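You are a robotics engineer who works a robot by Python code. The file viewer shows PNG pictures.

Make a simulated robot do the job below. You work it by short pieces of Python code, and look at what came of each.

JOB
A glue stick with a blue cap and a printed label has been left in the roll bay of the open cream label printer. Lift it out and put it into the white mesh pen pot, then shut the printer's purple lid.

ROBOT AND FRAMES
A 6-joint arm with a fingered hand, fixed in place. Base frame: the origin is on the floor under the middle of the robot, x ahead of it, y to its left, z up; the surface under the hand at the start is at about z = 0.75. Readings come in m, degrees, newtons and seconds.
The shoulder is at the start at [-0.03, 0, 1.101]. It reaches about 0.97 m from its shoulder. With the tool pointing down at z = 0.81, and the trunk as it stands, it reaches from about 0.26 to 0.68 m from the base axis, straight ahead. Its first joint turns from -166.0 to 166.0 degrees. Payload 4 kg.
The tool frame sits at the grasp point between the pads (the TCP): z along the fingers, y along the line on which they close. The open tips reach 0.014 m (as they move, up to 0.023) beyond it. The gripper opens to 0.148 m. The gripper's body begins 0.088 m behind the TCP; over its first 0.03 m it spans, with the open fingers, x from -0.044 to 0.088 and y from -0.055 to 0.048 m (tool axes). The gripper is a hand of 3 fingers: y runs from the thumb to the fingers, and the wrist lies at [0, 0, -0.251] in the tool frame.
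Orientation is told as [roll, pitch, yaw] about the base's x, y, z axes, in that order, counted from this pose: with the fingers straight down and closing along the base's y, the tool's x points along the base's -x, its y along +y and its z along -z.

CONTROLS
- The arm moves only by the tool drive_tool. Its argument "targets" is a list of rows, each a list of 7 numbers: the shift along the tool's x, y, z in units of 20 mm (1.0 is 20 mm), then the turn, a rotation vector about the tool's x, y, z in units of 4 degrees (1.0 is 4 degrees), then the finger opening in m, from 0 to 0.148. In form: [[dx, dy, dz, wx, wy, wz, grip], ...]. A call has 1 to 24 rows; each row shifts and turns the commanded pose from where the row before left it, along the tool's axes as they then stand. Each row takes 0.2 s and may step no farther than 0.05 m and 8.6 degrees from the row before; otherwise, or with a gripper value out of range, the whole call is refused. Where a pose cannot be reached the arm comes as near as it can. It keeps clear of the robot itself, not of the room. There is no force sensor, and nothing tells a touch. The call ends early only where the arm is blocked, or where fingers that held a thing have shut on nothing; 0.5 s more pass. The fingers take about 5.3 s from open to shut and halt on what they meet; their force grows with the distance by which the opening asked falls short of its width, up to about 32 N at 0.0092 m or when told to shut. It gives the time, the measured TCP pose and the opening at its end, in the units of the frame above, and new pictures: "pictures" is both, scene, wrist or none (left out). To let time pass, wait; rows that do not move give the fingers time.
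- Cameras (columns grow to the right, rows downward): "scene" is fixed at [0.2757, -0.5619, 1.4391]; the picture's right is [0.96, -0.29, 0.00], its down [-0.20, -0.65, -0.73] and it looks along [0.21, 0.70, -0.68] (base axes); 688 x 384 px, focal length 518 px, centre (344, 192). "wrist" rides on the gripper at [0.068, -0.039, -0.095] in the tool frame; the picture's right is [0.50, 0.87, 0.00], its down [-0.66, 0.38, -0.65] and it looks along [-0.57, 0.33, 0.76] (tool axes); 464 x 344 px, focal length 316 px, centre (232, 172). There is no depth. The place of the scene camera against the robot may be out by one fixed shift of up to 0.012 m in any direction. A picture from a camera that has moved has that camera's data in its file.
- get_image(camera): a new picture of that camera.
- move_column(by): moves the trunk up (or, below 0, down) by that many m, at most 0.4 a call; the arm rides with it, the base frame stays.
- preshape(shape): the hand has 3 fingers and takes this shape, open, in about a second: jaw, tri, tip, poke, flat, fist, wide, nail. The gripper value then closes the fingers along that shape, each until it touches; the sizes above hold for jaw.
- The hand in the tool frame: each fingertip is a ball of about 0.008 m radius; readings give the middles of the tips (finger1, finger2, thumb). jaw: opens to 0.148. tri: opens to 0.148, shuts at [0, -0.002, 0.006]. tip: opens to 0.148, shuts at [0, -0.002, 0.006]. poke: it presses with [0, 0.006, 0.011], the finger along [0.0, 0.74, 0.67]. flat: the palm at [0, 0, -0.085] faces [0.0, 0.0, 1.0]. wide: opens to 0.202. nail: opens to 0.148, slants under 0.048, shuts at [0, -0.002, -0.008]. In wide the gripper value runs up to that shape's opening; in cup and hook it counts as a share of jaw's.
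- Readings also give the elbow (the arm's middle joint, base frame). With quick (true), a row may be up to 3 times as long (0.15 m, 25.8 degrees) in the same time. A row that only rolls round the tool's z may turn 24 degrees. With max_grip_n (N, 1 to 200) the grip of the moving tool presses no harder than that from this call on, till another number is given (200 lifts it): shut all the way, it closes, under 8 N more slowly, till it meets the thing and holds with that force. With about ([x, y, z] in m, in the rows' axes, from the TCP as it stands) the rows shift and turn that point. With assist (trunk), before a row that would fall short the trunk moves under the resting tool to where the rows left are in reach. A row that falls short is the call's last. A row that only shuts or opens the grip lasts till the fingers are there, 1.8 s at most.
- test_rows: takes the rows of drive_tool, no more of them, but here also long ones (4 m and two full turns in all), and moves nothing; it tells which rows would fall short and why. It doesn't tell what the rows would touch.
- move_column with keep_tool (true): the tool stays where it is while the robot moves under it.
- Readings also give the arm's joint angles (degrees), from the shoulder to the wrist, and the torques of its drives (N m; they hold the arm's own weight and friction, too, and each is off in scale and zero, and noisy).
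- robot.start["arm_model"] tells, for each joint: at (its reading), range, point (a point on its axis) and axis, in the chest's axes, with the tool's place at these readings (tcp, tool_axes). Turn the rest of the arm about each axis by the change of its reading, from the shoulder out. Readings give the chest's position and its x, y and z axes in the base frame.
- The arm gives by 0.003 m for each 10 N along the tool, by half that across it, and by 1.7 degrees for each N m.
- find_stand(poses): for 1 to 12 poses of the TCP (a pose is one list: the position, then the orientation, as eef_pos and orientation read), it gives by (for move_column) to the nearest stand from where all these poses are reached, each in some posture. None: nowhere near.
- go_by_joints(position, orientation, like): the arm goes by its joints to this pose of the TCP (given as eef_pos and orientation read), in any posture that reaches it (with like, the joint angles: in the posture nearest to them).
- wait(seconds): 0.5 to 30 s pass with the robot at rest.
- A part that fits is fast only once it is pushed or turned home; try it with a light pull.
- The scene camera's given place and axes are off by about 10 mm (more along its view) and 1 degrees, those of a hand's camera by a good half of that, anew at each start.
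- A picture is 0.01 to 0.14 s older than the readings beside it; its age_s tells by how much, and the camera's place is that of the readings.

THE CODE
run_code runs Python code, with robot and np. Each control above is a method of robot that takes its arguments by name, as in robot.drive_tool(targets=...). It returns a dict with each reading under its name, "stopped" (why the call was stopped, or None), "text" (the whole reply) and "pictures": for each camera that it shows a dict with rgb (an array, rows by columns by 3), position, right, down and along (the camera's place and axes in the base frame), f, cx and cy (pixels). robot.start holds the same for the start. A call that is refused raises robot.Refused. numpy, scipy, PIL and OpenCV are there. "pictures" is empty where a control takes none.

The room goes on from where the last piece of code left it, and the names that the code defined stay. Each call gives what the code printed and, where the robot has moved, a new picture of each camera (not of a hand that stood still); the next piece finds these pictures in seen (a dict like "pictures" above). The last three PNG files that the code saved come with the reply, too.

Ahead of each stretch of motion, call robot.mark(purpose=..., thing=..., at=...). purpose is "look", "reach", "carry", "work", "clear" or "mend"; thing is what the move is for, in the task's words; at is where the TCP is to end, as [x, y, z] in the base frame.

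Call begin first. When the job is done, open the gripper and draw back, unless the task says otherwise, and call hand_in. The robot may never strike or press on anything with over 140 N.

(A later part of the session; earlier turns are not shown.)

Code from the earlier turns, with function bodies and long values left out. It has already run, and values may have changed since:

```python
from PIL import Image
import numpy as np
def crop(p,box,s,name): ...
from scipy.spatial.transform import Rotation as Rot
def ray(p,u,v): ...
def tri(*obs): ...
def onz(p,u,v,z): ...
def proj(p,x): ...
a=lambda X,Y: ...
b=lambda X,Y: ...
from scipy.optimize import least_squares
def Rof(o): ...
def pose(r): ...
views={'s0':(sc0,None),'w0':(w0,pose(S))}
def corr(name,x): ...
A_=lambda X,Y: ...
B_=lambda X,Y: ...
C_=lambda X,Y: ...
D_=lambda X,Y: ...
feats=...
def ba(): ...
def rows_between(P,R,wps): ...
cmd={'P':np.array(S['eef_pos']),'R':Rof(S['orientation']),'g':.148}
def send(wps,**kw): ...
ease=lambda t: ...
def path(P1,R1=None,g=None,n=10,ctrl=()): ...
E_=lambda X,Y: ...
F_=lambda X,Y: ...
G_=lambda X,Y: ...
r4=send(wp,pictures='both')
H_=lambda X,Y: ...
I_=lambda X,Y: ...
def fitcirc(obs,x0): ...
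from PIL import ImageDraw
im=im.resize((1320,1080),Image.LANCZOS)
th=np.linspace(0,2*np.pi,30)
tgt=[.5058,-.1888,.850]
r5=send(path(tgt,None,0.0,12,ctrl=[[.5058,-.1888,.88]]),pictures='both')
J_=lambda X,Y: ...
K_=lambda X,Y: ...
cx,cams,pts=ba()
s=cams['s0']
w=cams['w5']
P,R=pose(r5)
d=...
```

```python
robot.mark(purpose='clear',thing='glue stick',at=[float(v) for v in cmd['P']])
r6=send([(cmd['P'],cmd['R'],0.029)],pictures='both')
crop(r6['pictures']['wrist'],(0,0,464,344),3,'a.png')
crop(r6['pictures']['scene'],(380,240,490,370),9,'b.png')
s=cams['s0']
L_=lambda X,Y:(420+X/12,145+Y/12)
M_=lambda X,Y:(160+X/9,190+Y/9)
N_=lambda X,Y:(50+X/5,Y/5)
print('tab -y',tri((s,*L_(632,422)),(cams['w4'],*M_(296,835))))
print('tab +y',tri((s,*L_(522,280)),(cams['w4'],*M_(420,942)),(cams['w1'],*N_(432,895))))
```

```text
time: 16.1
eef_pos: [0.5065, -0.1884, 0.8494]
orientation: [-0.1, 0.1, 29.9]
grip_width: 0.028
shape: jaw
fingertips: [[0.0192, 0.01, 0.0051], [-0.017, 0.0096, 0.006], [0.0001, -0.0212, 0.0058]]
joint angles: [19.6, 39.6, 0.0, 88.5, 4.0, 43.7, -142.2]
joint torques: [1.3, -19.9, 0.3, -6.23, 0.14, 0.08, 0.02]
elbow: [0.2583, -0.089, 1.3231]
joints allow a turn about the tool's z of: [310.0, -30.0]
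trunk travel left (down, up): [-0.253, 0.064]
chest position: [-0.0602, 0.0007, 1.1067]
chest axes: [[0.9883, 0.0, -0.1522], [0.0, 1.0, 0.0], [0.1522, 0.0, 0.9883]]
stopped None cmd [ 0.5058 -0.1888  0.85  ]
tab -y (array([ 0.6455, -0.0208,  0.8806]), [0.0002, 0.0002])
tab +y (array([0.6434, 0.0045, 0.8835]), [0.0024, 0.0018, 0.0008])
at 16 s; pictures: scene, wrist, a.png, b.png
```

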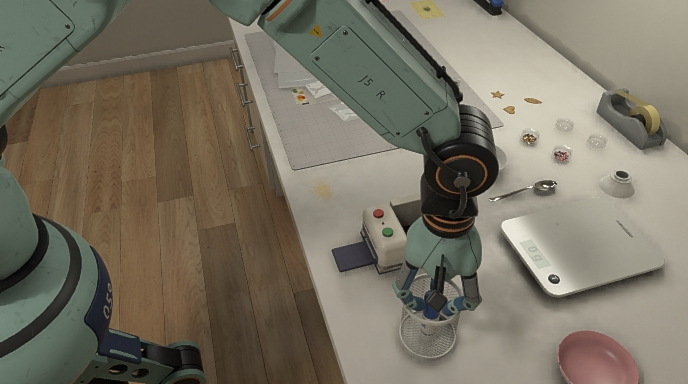

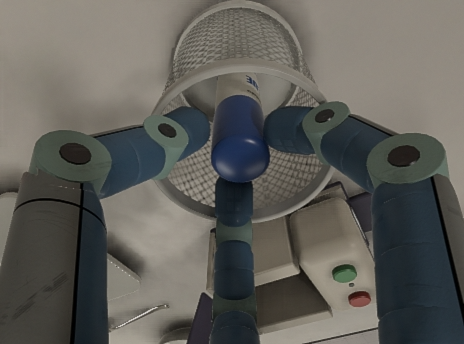

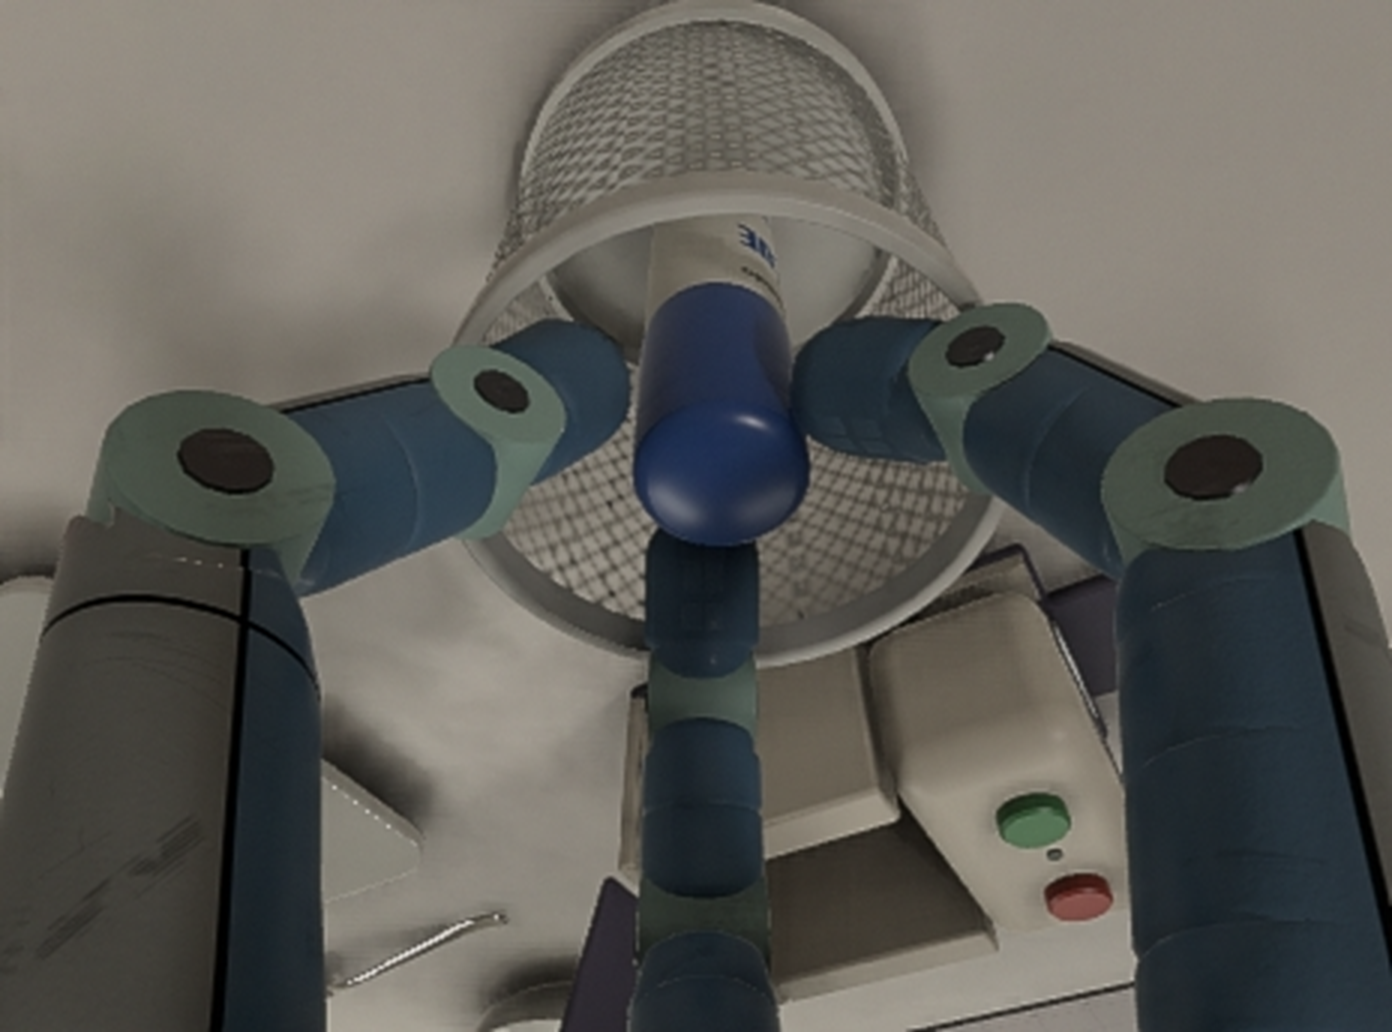

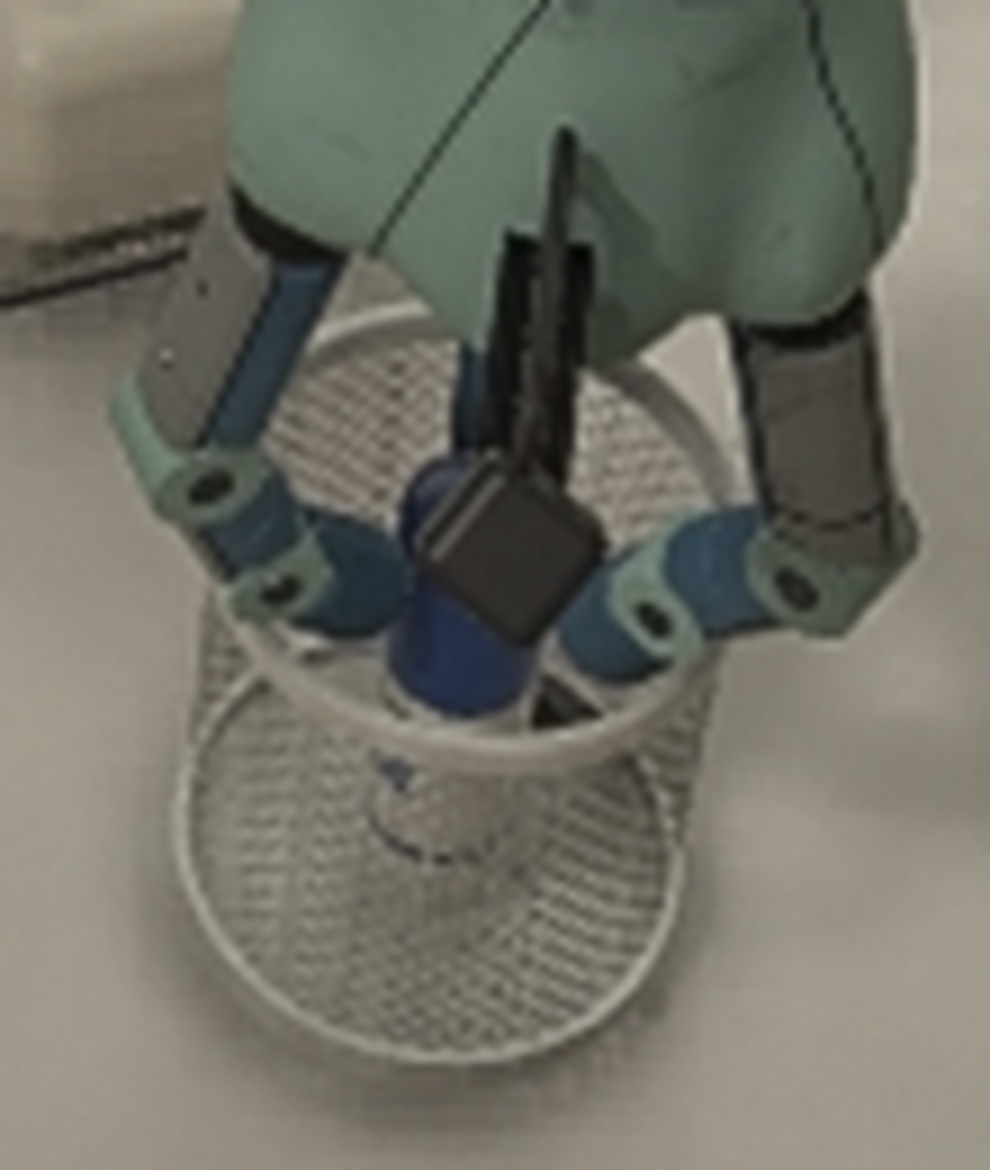

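```python
tgt=[.5058,-.1888,.895]
robot.mark(purpose='clear',thing='glue stick',at=tgt)
wp=path(tgt,None,None,6)
wp=[(p,r,g) for (p,r,_),g in zip(wp,[.029,.029,.033,.037,.041,.045])]
r7=send(wp,pictures='both')
crop(r7['pictures']['wrist'],(0,0,464,344),3,'a.png')
crop(r7['pictures']['scene'],(380,240,490,370),8,'b.png')
Rl=Rot.from_euler('y',12,degrees=True).as_matrix()@Rof([0,0,30])
mid=(np.array([-.033,.019,.006])+np.array([0,-.038,.006]))/2
H=np.array([.609,-.010,.8165])
def lidtcp(th,r=.057,off=.012):
    t=np.radians(th)
    return H+r*np.array([-np.cos(t),0,np.sin(t)])+off*np.array([np.sin(t),0,np.cos(t)])-Rl@mid
pre=lidtcp(105)+[.013,0,0]
print(pre,[lidtcp(t).round(4) for t in(105,90,60,30,0)])
t=robot.test_rows(targets=rows_between(cmd['P'],cmd['R'],[(pre+[0,0,.06],Rl,.06),(pre,Rl,.06)]+[(lidtcp(t),Rl,.06) for t in(105,90,60,30,0)]))
print(t['text'])
```

```text
time: 17.7
eef_pos: [0.5058, -0.1888, 0.8946]
orientation: [-0.1, 0.1, 29.9]
grip_width: 0.0452
shape: jaw
fingertips: [[0.0263, 0.0153, 0.0062], [-0.0265, 0.0154, 0.0068], [-0.0002, -0.0312, 0.0058]]
joint angles: [19.8, 35.1, 0.0, 88.3, 3.7, 48.4, -142.0]
joint torques: [1.92, -20.07, 0.69, -7.36, 0.09, 0.15, 0.09]
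elbow: [0.2408, -0.0817, 1.3454]
joints allow a turn about the tool's z of: [310.0, -30.0]
trunk travel left (down, up): [-0.253, 0.064]
chest position: [-0.0602, 0.0007, 1.1067]
chest axes: [[0.9883, 0.0, -0.1523], [0.0, 1.0, 0.0], [0.1523, 0.0, 0.9883]]
stopped None cmd [ 0.5058 -0.1888  0.895 ]
[ 0.6309679  -0.01002276  0.87827935] [array([ 0.618 , -0.01  ,  0.8783]), array([ 0.6036, -0.01  ,  0.8833]), array([ 0.5735, -0.01  ,  0.8817]), array([ 0.5483, -0.01  ,  0.8652]), array([ 0.5346, -0.01  ,  0.8383])]
every row is in reach
fingertips at the last pose, as now bent (base frame): [[0.504, -0.01, 0.838], [0.548, 0.016, 0.828], [0.549, -0.037, 0.828]]
at 18 s; pictures: scene, wrist, a.png, b.png
```

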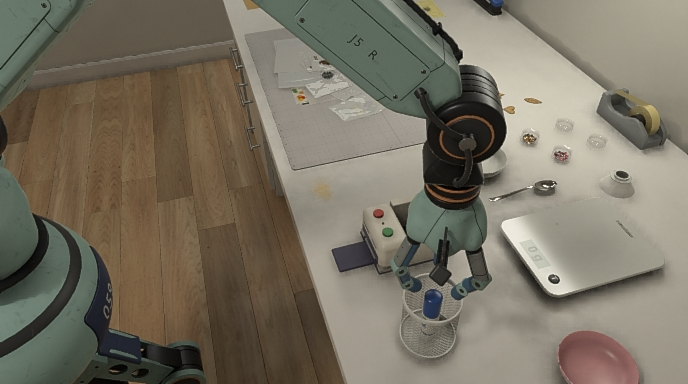

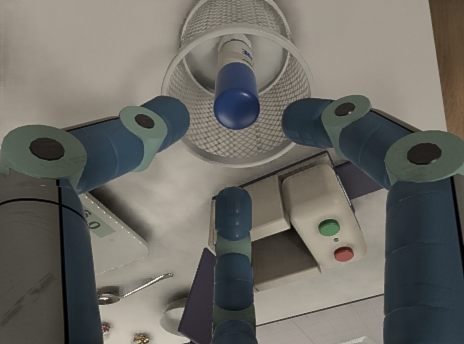

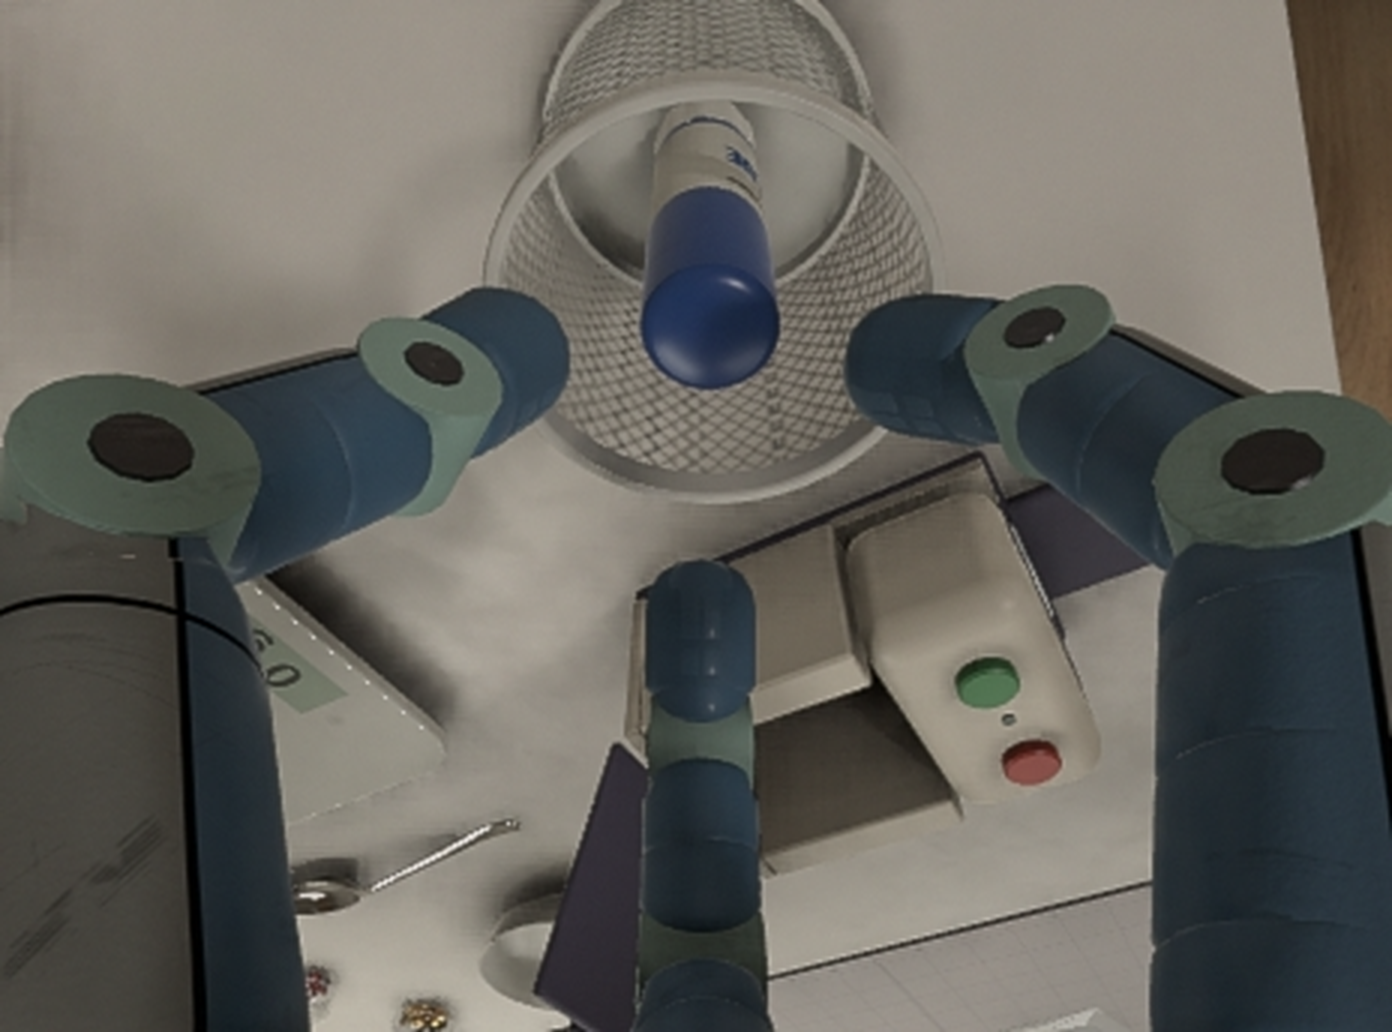

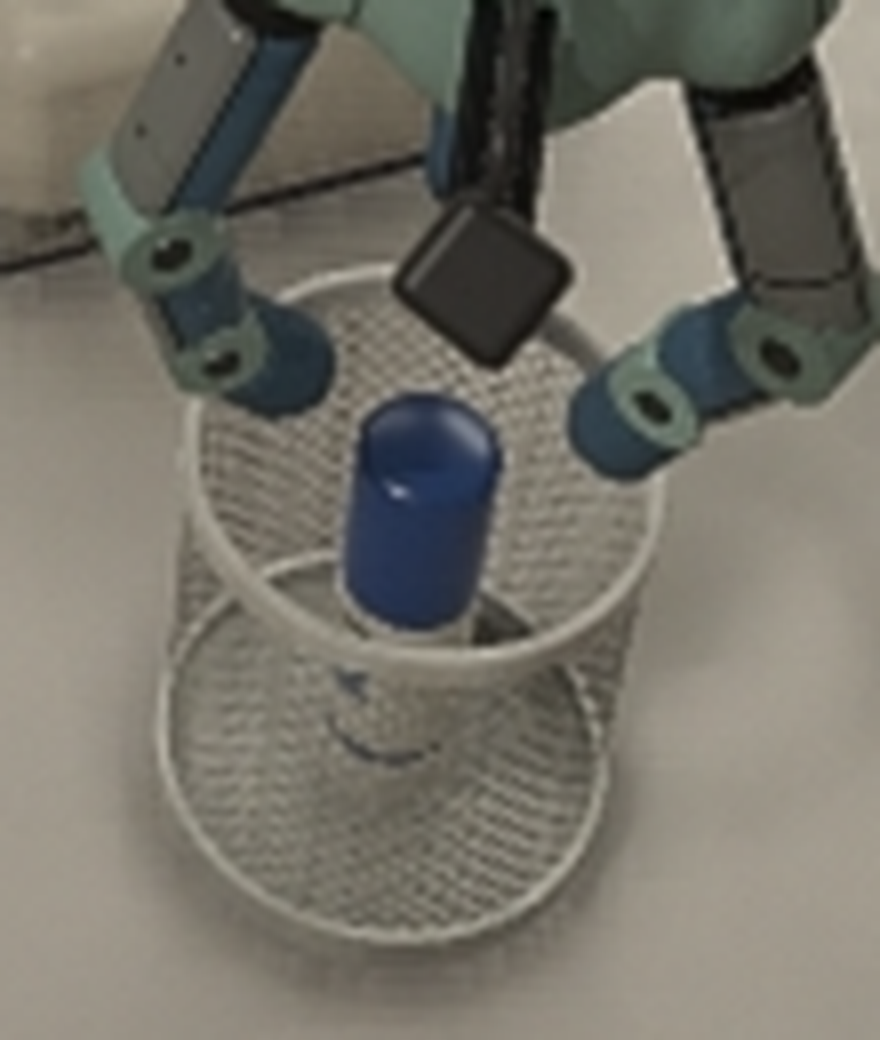

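```python
tgt=[float(v) for v in pre.round(4)]
wp=path(tgt,Rl,.061,17,ctrl=[[.56,-.12,.94],[.631,-.01,.955],[.632,-.01,.94],[.632,-.01,.915]])
# clearance of the fingertips to the lid and tab along the way
u=np.array([np.cos(np.radians(75)),0,np.sin(np.radians(75))]);n_=np.array([u[2],0,-u[0]])
def dbox(p,lo,hi):
    q=np.array([(p-H)@u,p[1]-H[1],(p-H)@n_]);return np.linalg.norm(np.maximum(0,np.maximum(lo-q,q-hi)))
dm=[]
for p,r,g in wp:
    k=g/2+.008
    T=[p+r@np.array([k*np.cos(a_),k*np.sin(a_),.006]) for a_ in np.radians([30,150,270])]
    dm.append(min(min(dbox(t_,np.array([0,-.05,0]),np.array([.076,.05,.004])),dbox(t_,np.array([.068,-.015,0]),np.array([.076,.015,.019]))) for t_ in T)-.008)
print(np.round(dm,3));assert min(dm)>.005
robot.mark(purpose='reach',thing="printer's purple lid",at=tgt)
r8=send(wp,pictures='both')
crop(r8['pictures']['wrist'],(0,0,464,344),3,'a.png')
crop(r8['pictures']['scene'],(350,110,520,280),6,'b.png')
```

```text
[0.133 0.121 0.103 0.078 0.055 0.041 0.036 0.033 0.031 0.026 0.019 0.013
 0.008 0.009 0.01  0.012 0.013]
time: 21.6
eef_pos: [0.6313, -0.0109, 0.8759]
orientation: [6.0, 9.9, 30.5]
grip_width: 0.0598
shape: jaw
fingertips: [[0.0329, 0.0188, 0.0061], [-0.0327, 0.0189, 0.0055], [0.0004, -0.0379, 0.0056]]
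joint angles: [0.9, 63.8, 0.0, 32.7, 0.1, 86.3, -120.9]
joint torques: [0.98, -25.28, 0.55, -8.64, 0.06, 0.31, 0.0]
elbow: [0.338, -0.0042, 1.1761]
joints allow a turn about the tool's z of: [290.0, -50.0]
trunk travel left (down, up): [-0.253, 0.064]
chest position: [-0.0602, 0.0007, 1.1067]
chest axes: [[0.9883, 0.0, -0.1523], [0.0, 1.0, 0.0], [0.1523, 0.0, 0.9883]]
stopped None cmd [ 0.631  -0.01    0.8783]
at 22 s; pictures: scene, wrist, a.png, b.png
```

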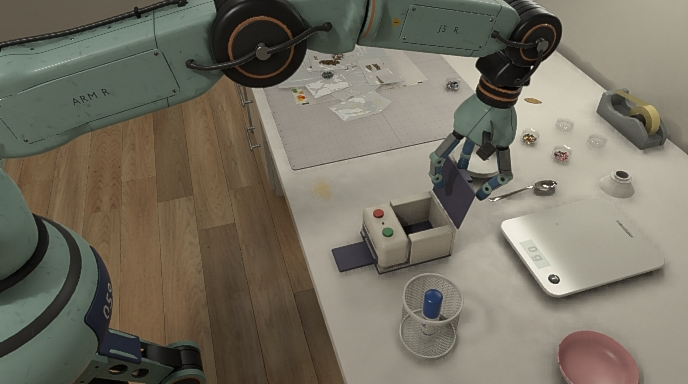

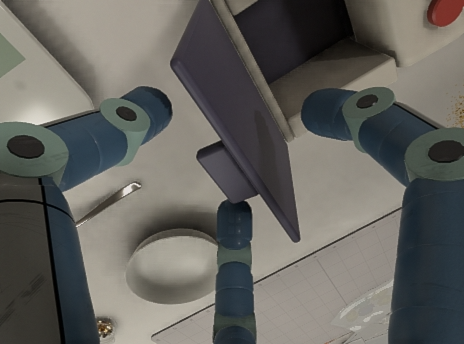

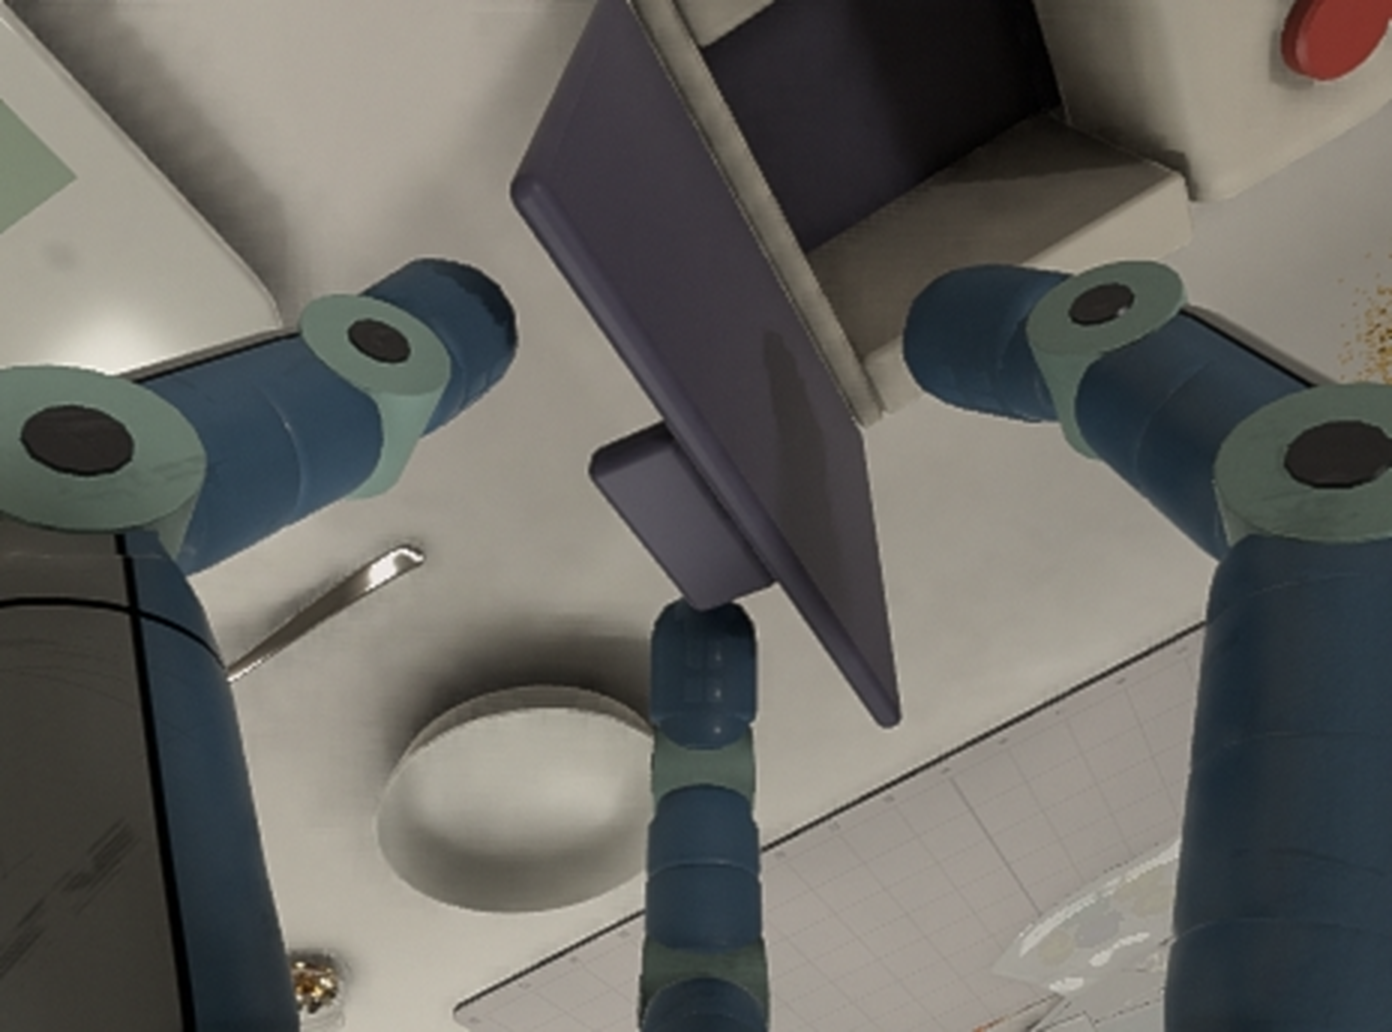

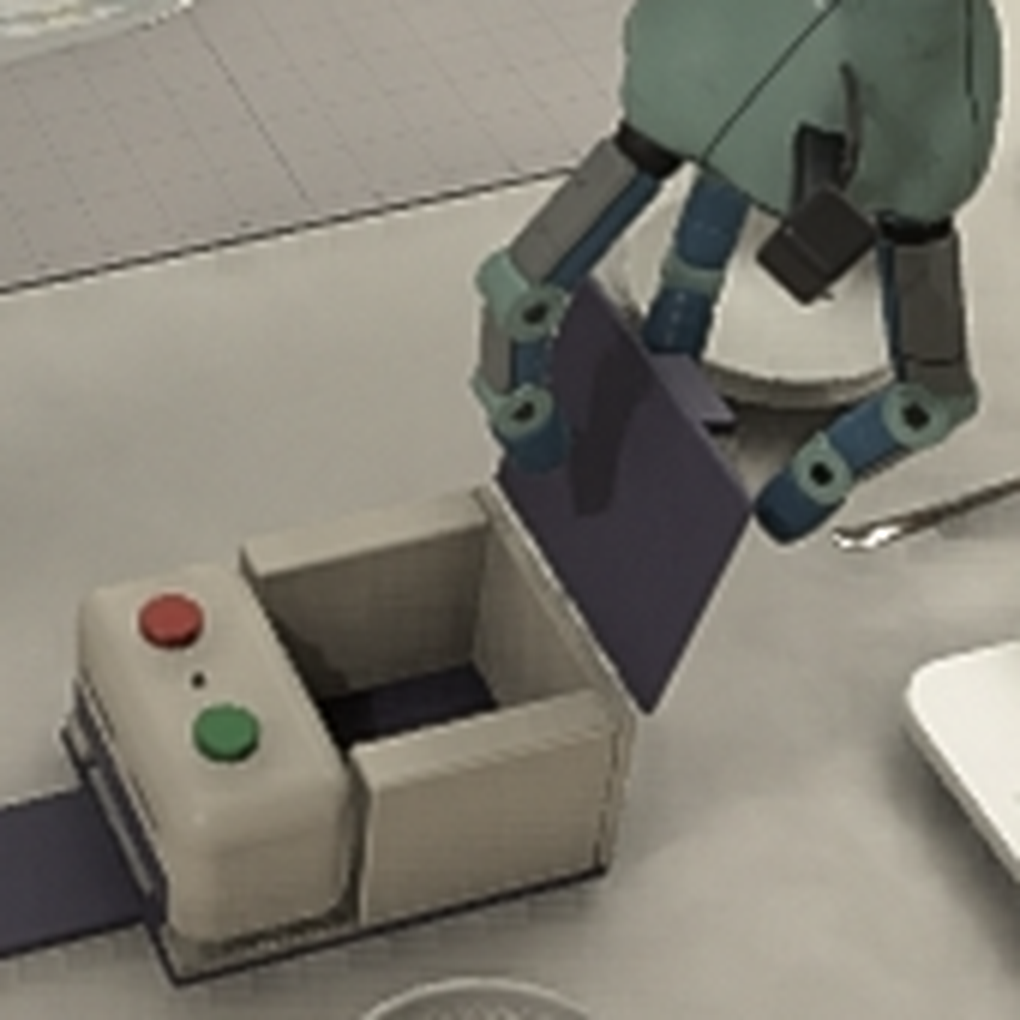

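```python
curve=np.array([cmd['P']]+[lidtcp(t) for t in np.linspace(105,12,40)])
sl=np.r_[0,np.cumsum(np.linalg.norm(np.diff(curve,axis=0),axis=1))]
n=18
wp=[(np.array([np.interp(ease(i/n)*sl[-1],sl,curve[:,k]) for k in range(3)]),Rl,.061) for i in range(1,n+1)]
robot.mark(purpose='work',thing="printer's purple lid",at=[float(v) for v in curve[-1].round(4)])
r9=send(wp,pictures='both')
crop(r9['pictures']['wrist'],(0,0,464,344),3,'a.png')
crop(r9['pictures']['scene'],(350,150,490,280),8,'b.png')
```

```text
time: 25.6
eef_pos: [0.5375, -0.0103, 0.8488]
orientation: [6.0, 9.9, 30.5]
grip_width: 0.0601
shape: jaw
fingertips: [[0.0329, 0.0188, 0.0061], [-0.0327, 0.0189, 0.0055], [0.0004, -0.0379, 0.0056]]
joint angles: [1.0, 46.2, 0.0, 74.6, 0.1, 62.1, -121.0]
joint torques: [1.19, -21.31, 0.77, -7.0, 0.09, 0.43, -0.04]
elbow: [0.2987, -0.0057, 1.2848]
joints allow a turn about the tool's z of: [290.0, -50.0]
trunk travel left (down, up): [-0.253, 0.064]
chest position: [-0.0602, 0.0007, 1.1067]
chest axes: [[0.9883, 0.0, -0.1523], [0.0, 1.0, 0.0], [0.1523, 0.0, 0.9883]]
stopped None cmd [ 0.53836464 -0.01002276  0.84991614]
at 26 s; pictures: scene, wrist, a.png, b.png
```

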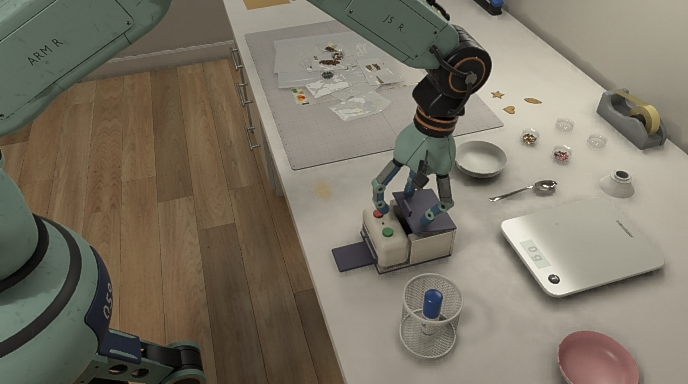

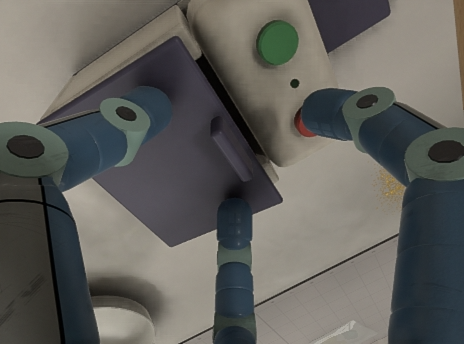

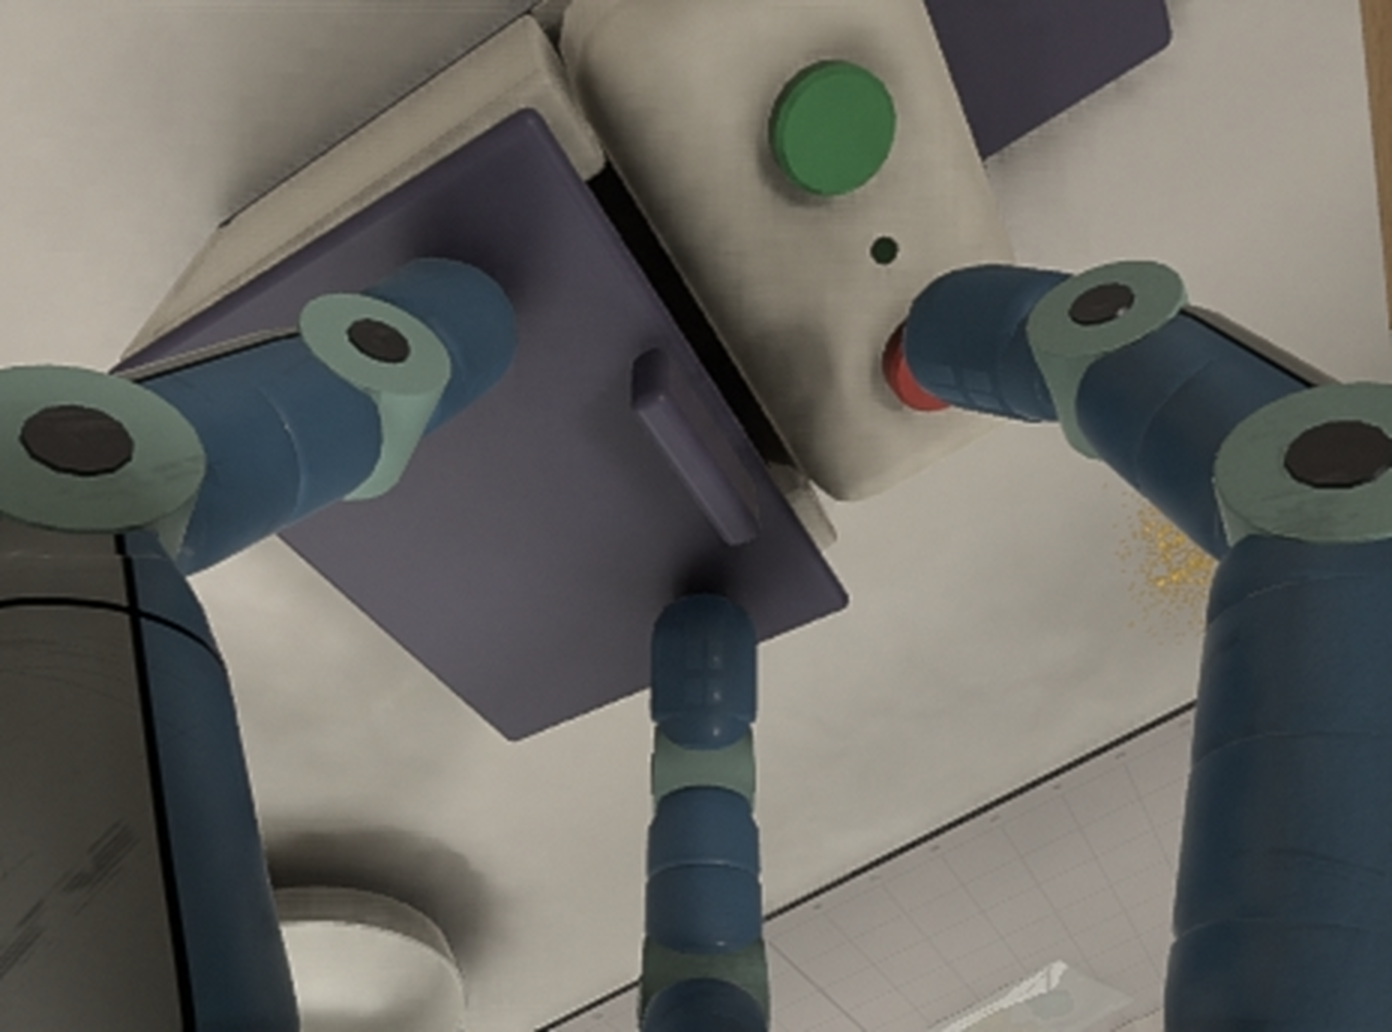

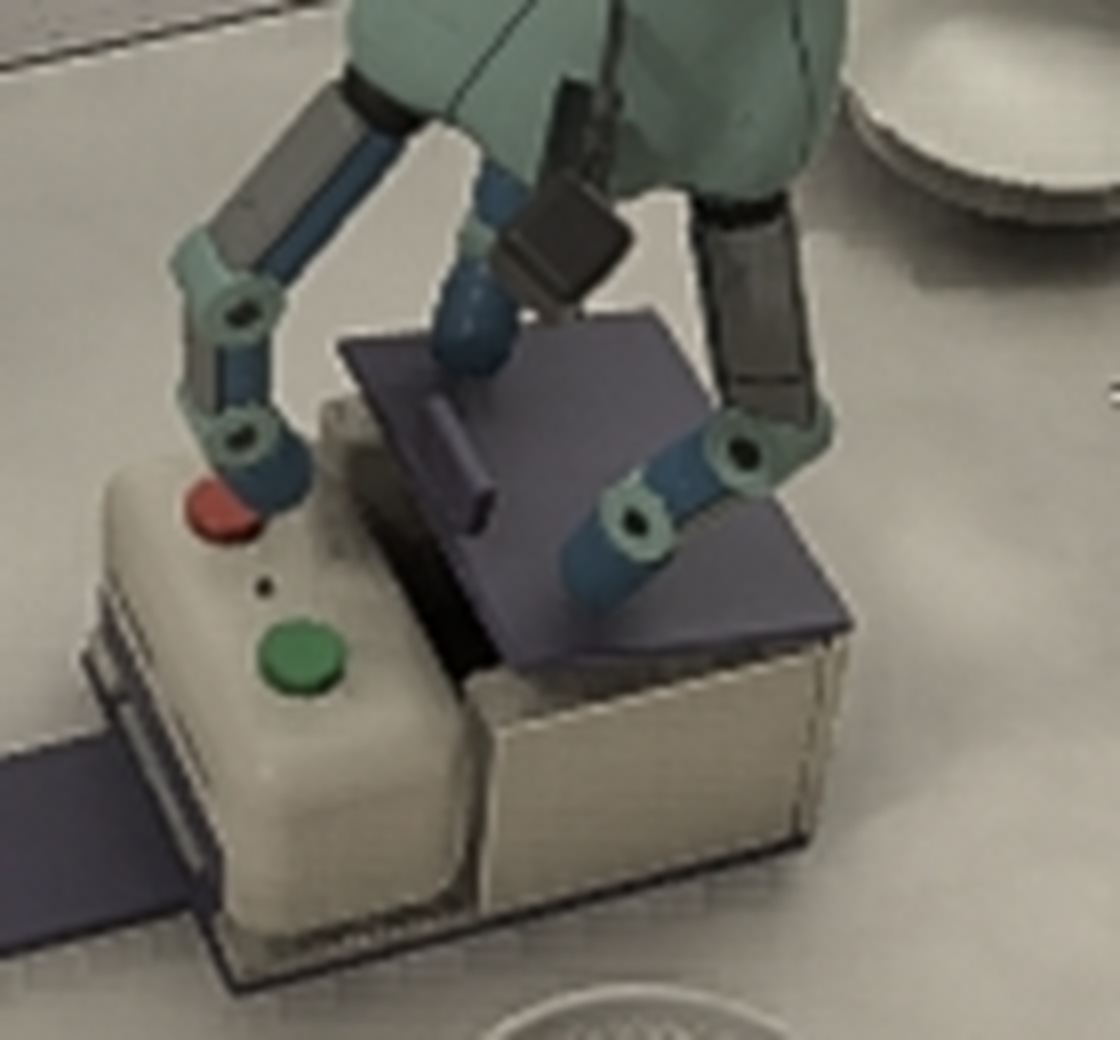

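```python
views['w9']=(r9['pictures']['wrist'],pose(r9));w=corr('w9',cx)
O_=lambda X,Y:(350+X/8,150+Y/8)
fa=tri((s,*O_(338,342)),(w,849/3,604/3));fb=tri((s,*O_(512,662)),(w,531/3,113/3));ra=tri((s,*O_(655,311)),(w,513/3,741/3))
print(fa,fb,ra)
ang=np.degrees(np.arctan2((fa[0][2]+fb[0][2])/2-ra[0][2],ra[0][0]-(fa[0][0]+fb[0][0])/2));print('angle',ang)
dz=float(np.clip(.0575*np.sin(np.radians(ang))+.0025,.012,.016))
tgt=[float(v) for v in (cmd['P']+[-.0025,0,-dz]).round(4)]
robot.mark(purpose='work',thing="printer's purple lid",at=tgt)
r10=send(path(tgt,None,None,6),pictures='both')
crop(r10['pictures']['wrist'],(0,0,464,344),3,'a.png')
crop(r10['pictures']['scene'],(350,150,490,280),8,'b.png')
```

```text
(array([0.534 , 0.0399, 0.8307]), [0.0005, 0.0005]) (array([ 0.5329, -0.0609,  0.836 ]), [0.0011, 0.0011]) (array([0.6053, 0.0351, 0.8237]), [0.0004, 0.0004])
angle 7.649481844612121
time: 27.0
eef_pos: [0.5372, -0.0108, 0.8407]
orientation: [5.5, 10.0, 30.2]
grip_width: 0.0611
shape: jaw
fingertips: [[0.0329, 0.0188, 0.0061], [-0.0333, 0.0204, 0.0054], [0.0004, -0.0379, 0.0056]]
joint angles: [0.9, 46.9, 0.0, 74.9, -0.3, 60.9, -120.6]
joint torques: [0.62, -17.11, 0.96, -3.7, 0.11, 0.2, 0.08]
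elbow: [0.3034, -0.0024, 1.2799]
joints allow a turn about the tool's z of: [290.0, -50.0]
trunk travel left (down, up): [-0.253, 0.064]
chest position: [-0.0607, 0.0007, 1.1067]
chest axes: [[0.9884, 0.0, -0.1518], [0.0, 1.0, 0.0], [0.1518, 0.0, 0.9884]]
stopped None cmd [ 0.5359 -0.01    0.8379]
at 27 s; pictures: scene, wrist, a.png, b.png
```

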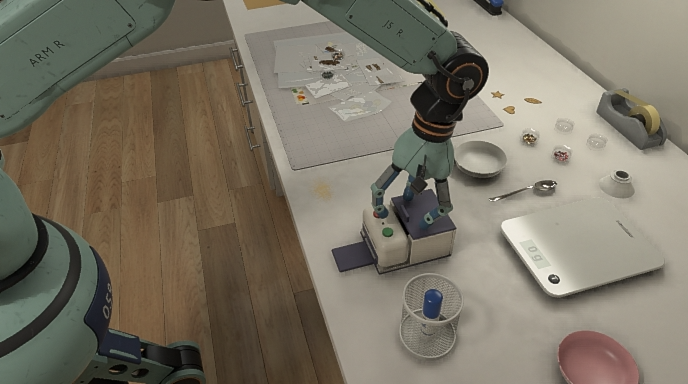

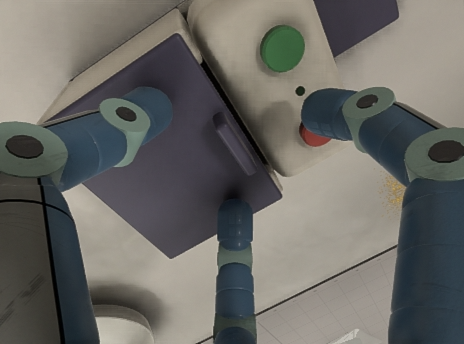

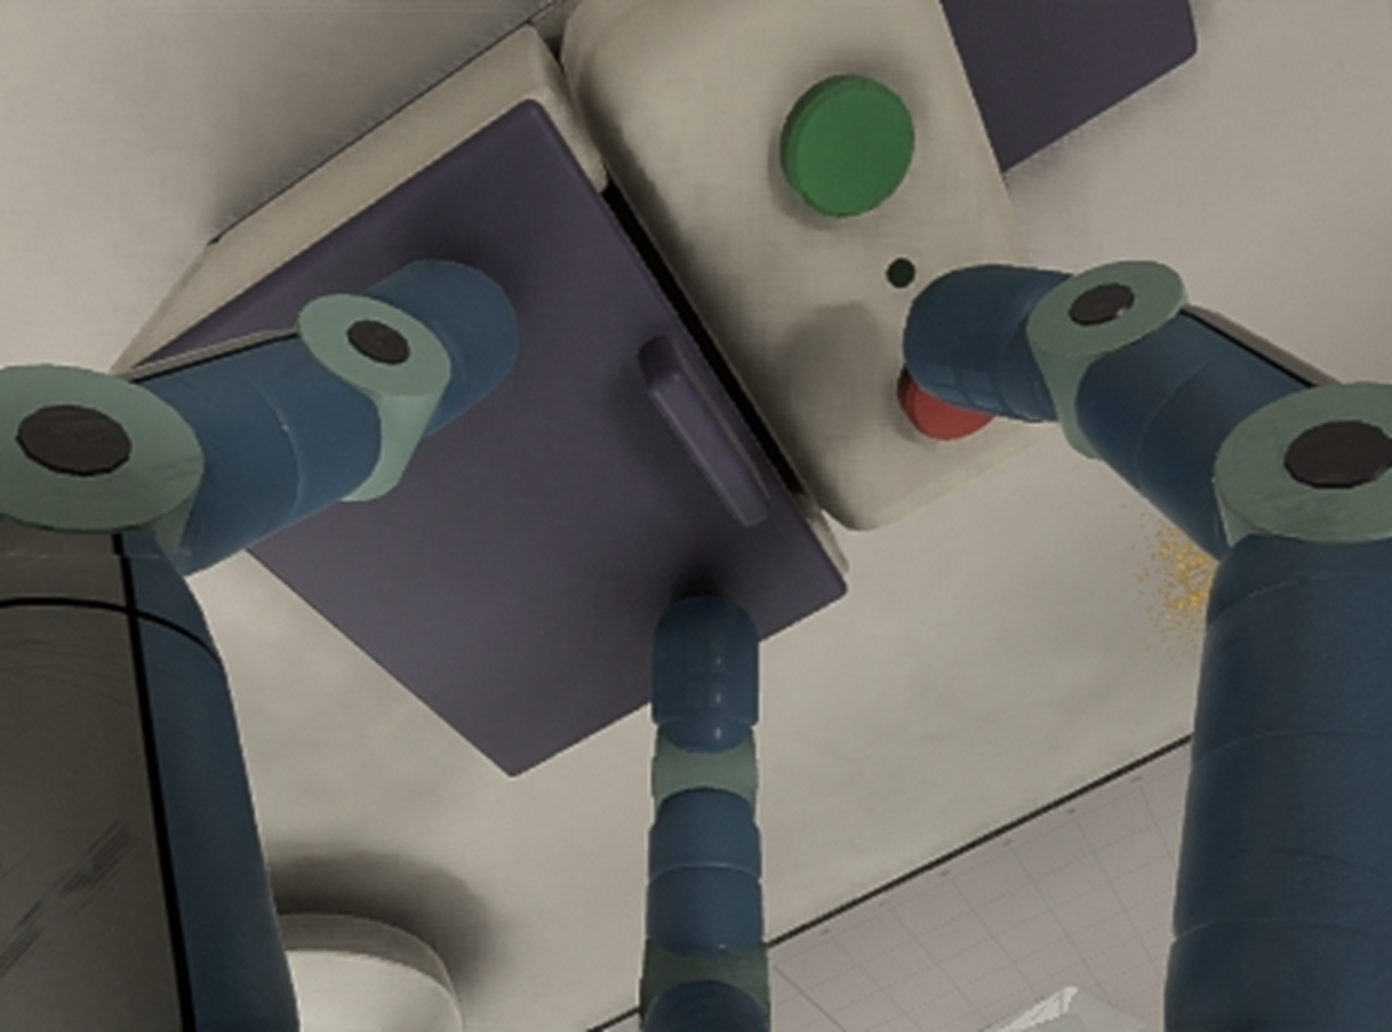

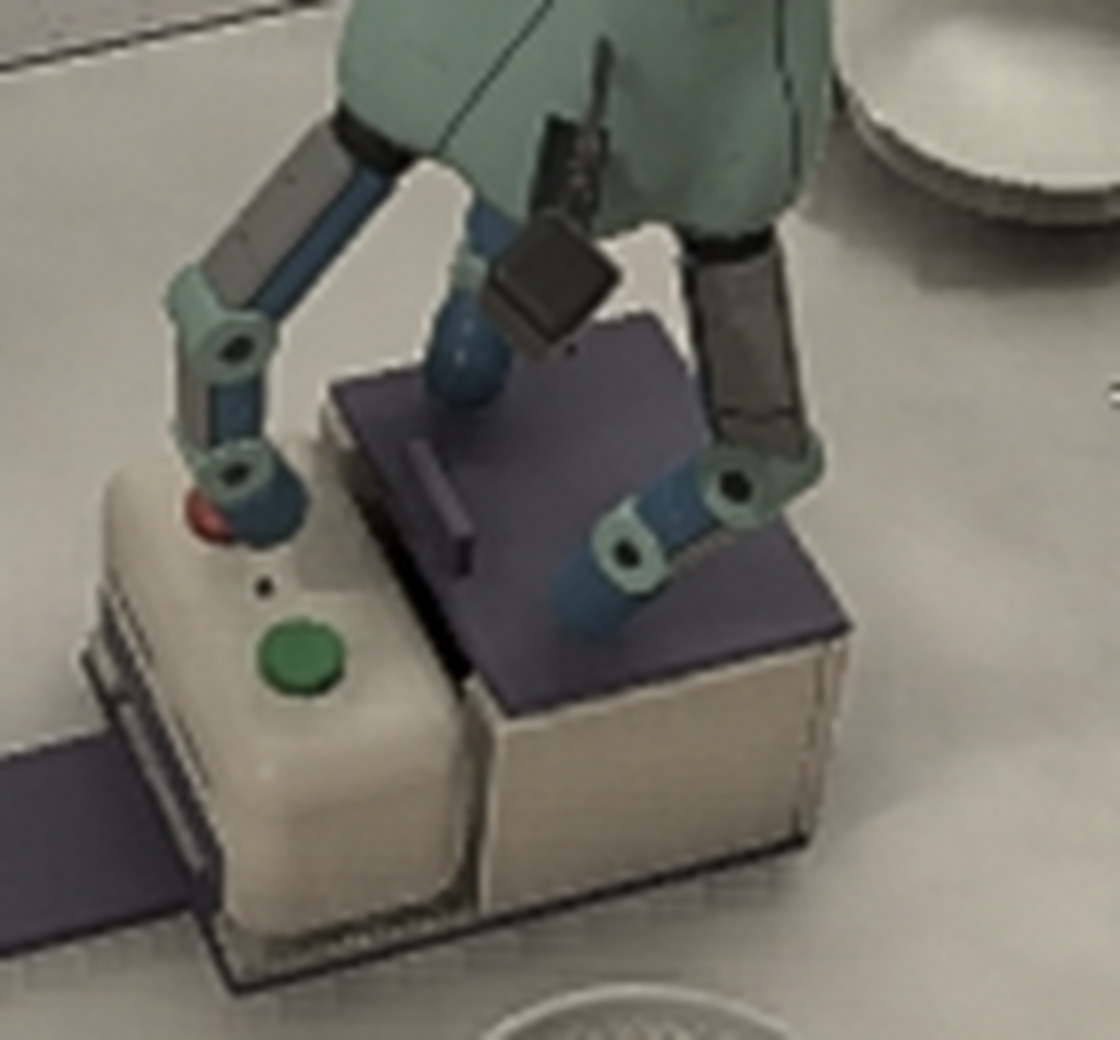

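```python
tgt=[.52,-.005,1.0]
robot.mark(purpose='clear',thing="printer's purple lid",at=tgt)
wp=path(tgt,None,None,17,ctrl=[cmd['P']+[0,0,.12]])
wp=[(p,r,float(np.interp(i,[1,15],[.061,.148]))) for i,(p,r,_) in enumerate(wp)]
r11=send(wp,pictures='both')
crop(r11['pictures']['wrist'],(0,0,464,344),3,'a.png')
crop(r11['pictures']['scene'],(320,170,490,370),6,'b.png')
```

```text
time: 30.6
eef_pos: [0.5196, -0.0063, 0.999]
orientation: [5.8, 10.3, 30.4]
grip_width: 0.1466
shape: jaw
fingertips: [[0.0716, 0.0412, 0.0065], [-0.0714, 0.0414, 0.0061], [-0.0004, -0.0816, 0.0057]]
joint angles: [0.5, 32.1, 0.0, 74.7, -0.3, 76.4, -120.3]
joint torques: [0.21, -19.3, 0.37, -7.76, 0.06, 0.35, 0.07]
elbow: [0.2463, -0.0016, 1.3586]
joints allow a turn about the tool's z of: [290.0, -50.0]
trunk travel left (down, up): [-0.253, 0.064]
chest position: [-0.0601, 0.0007, 1.1067]
chest axes: [[0.9883, 0.0, -0.1523], [0.0, 1.0, 0.0], [0.1523, 0.0, 0.9883]]
stopped None cmd [ 0.52  -0.005  1.   ]
at 31 s; pictures: scene, wrist, a.png, b.png
```

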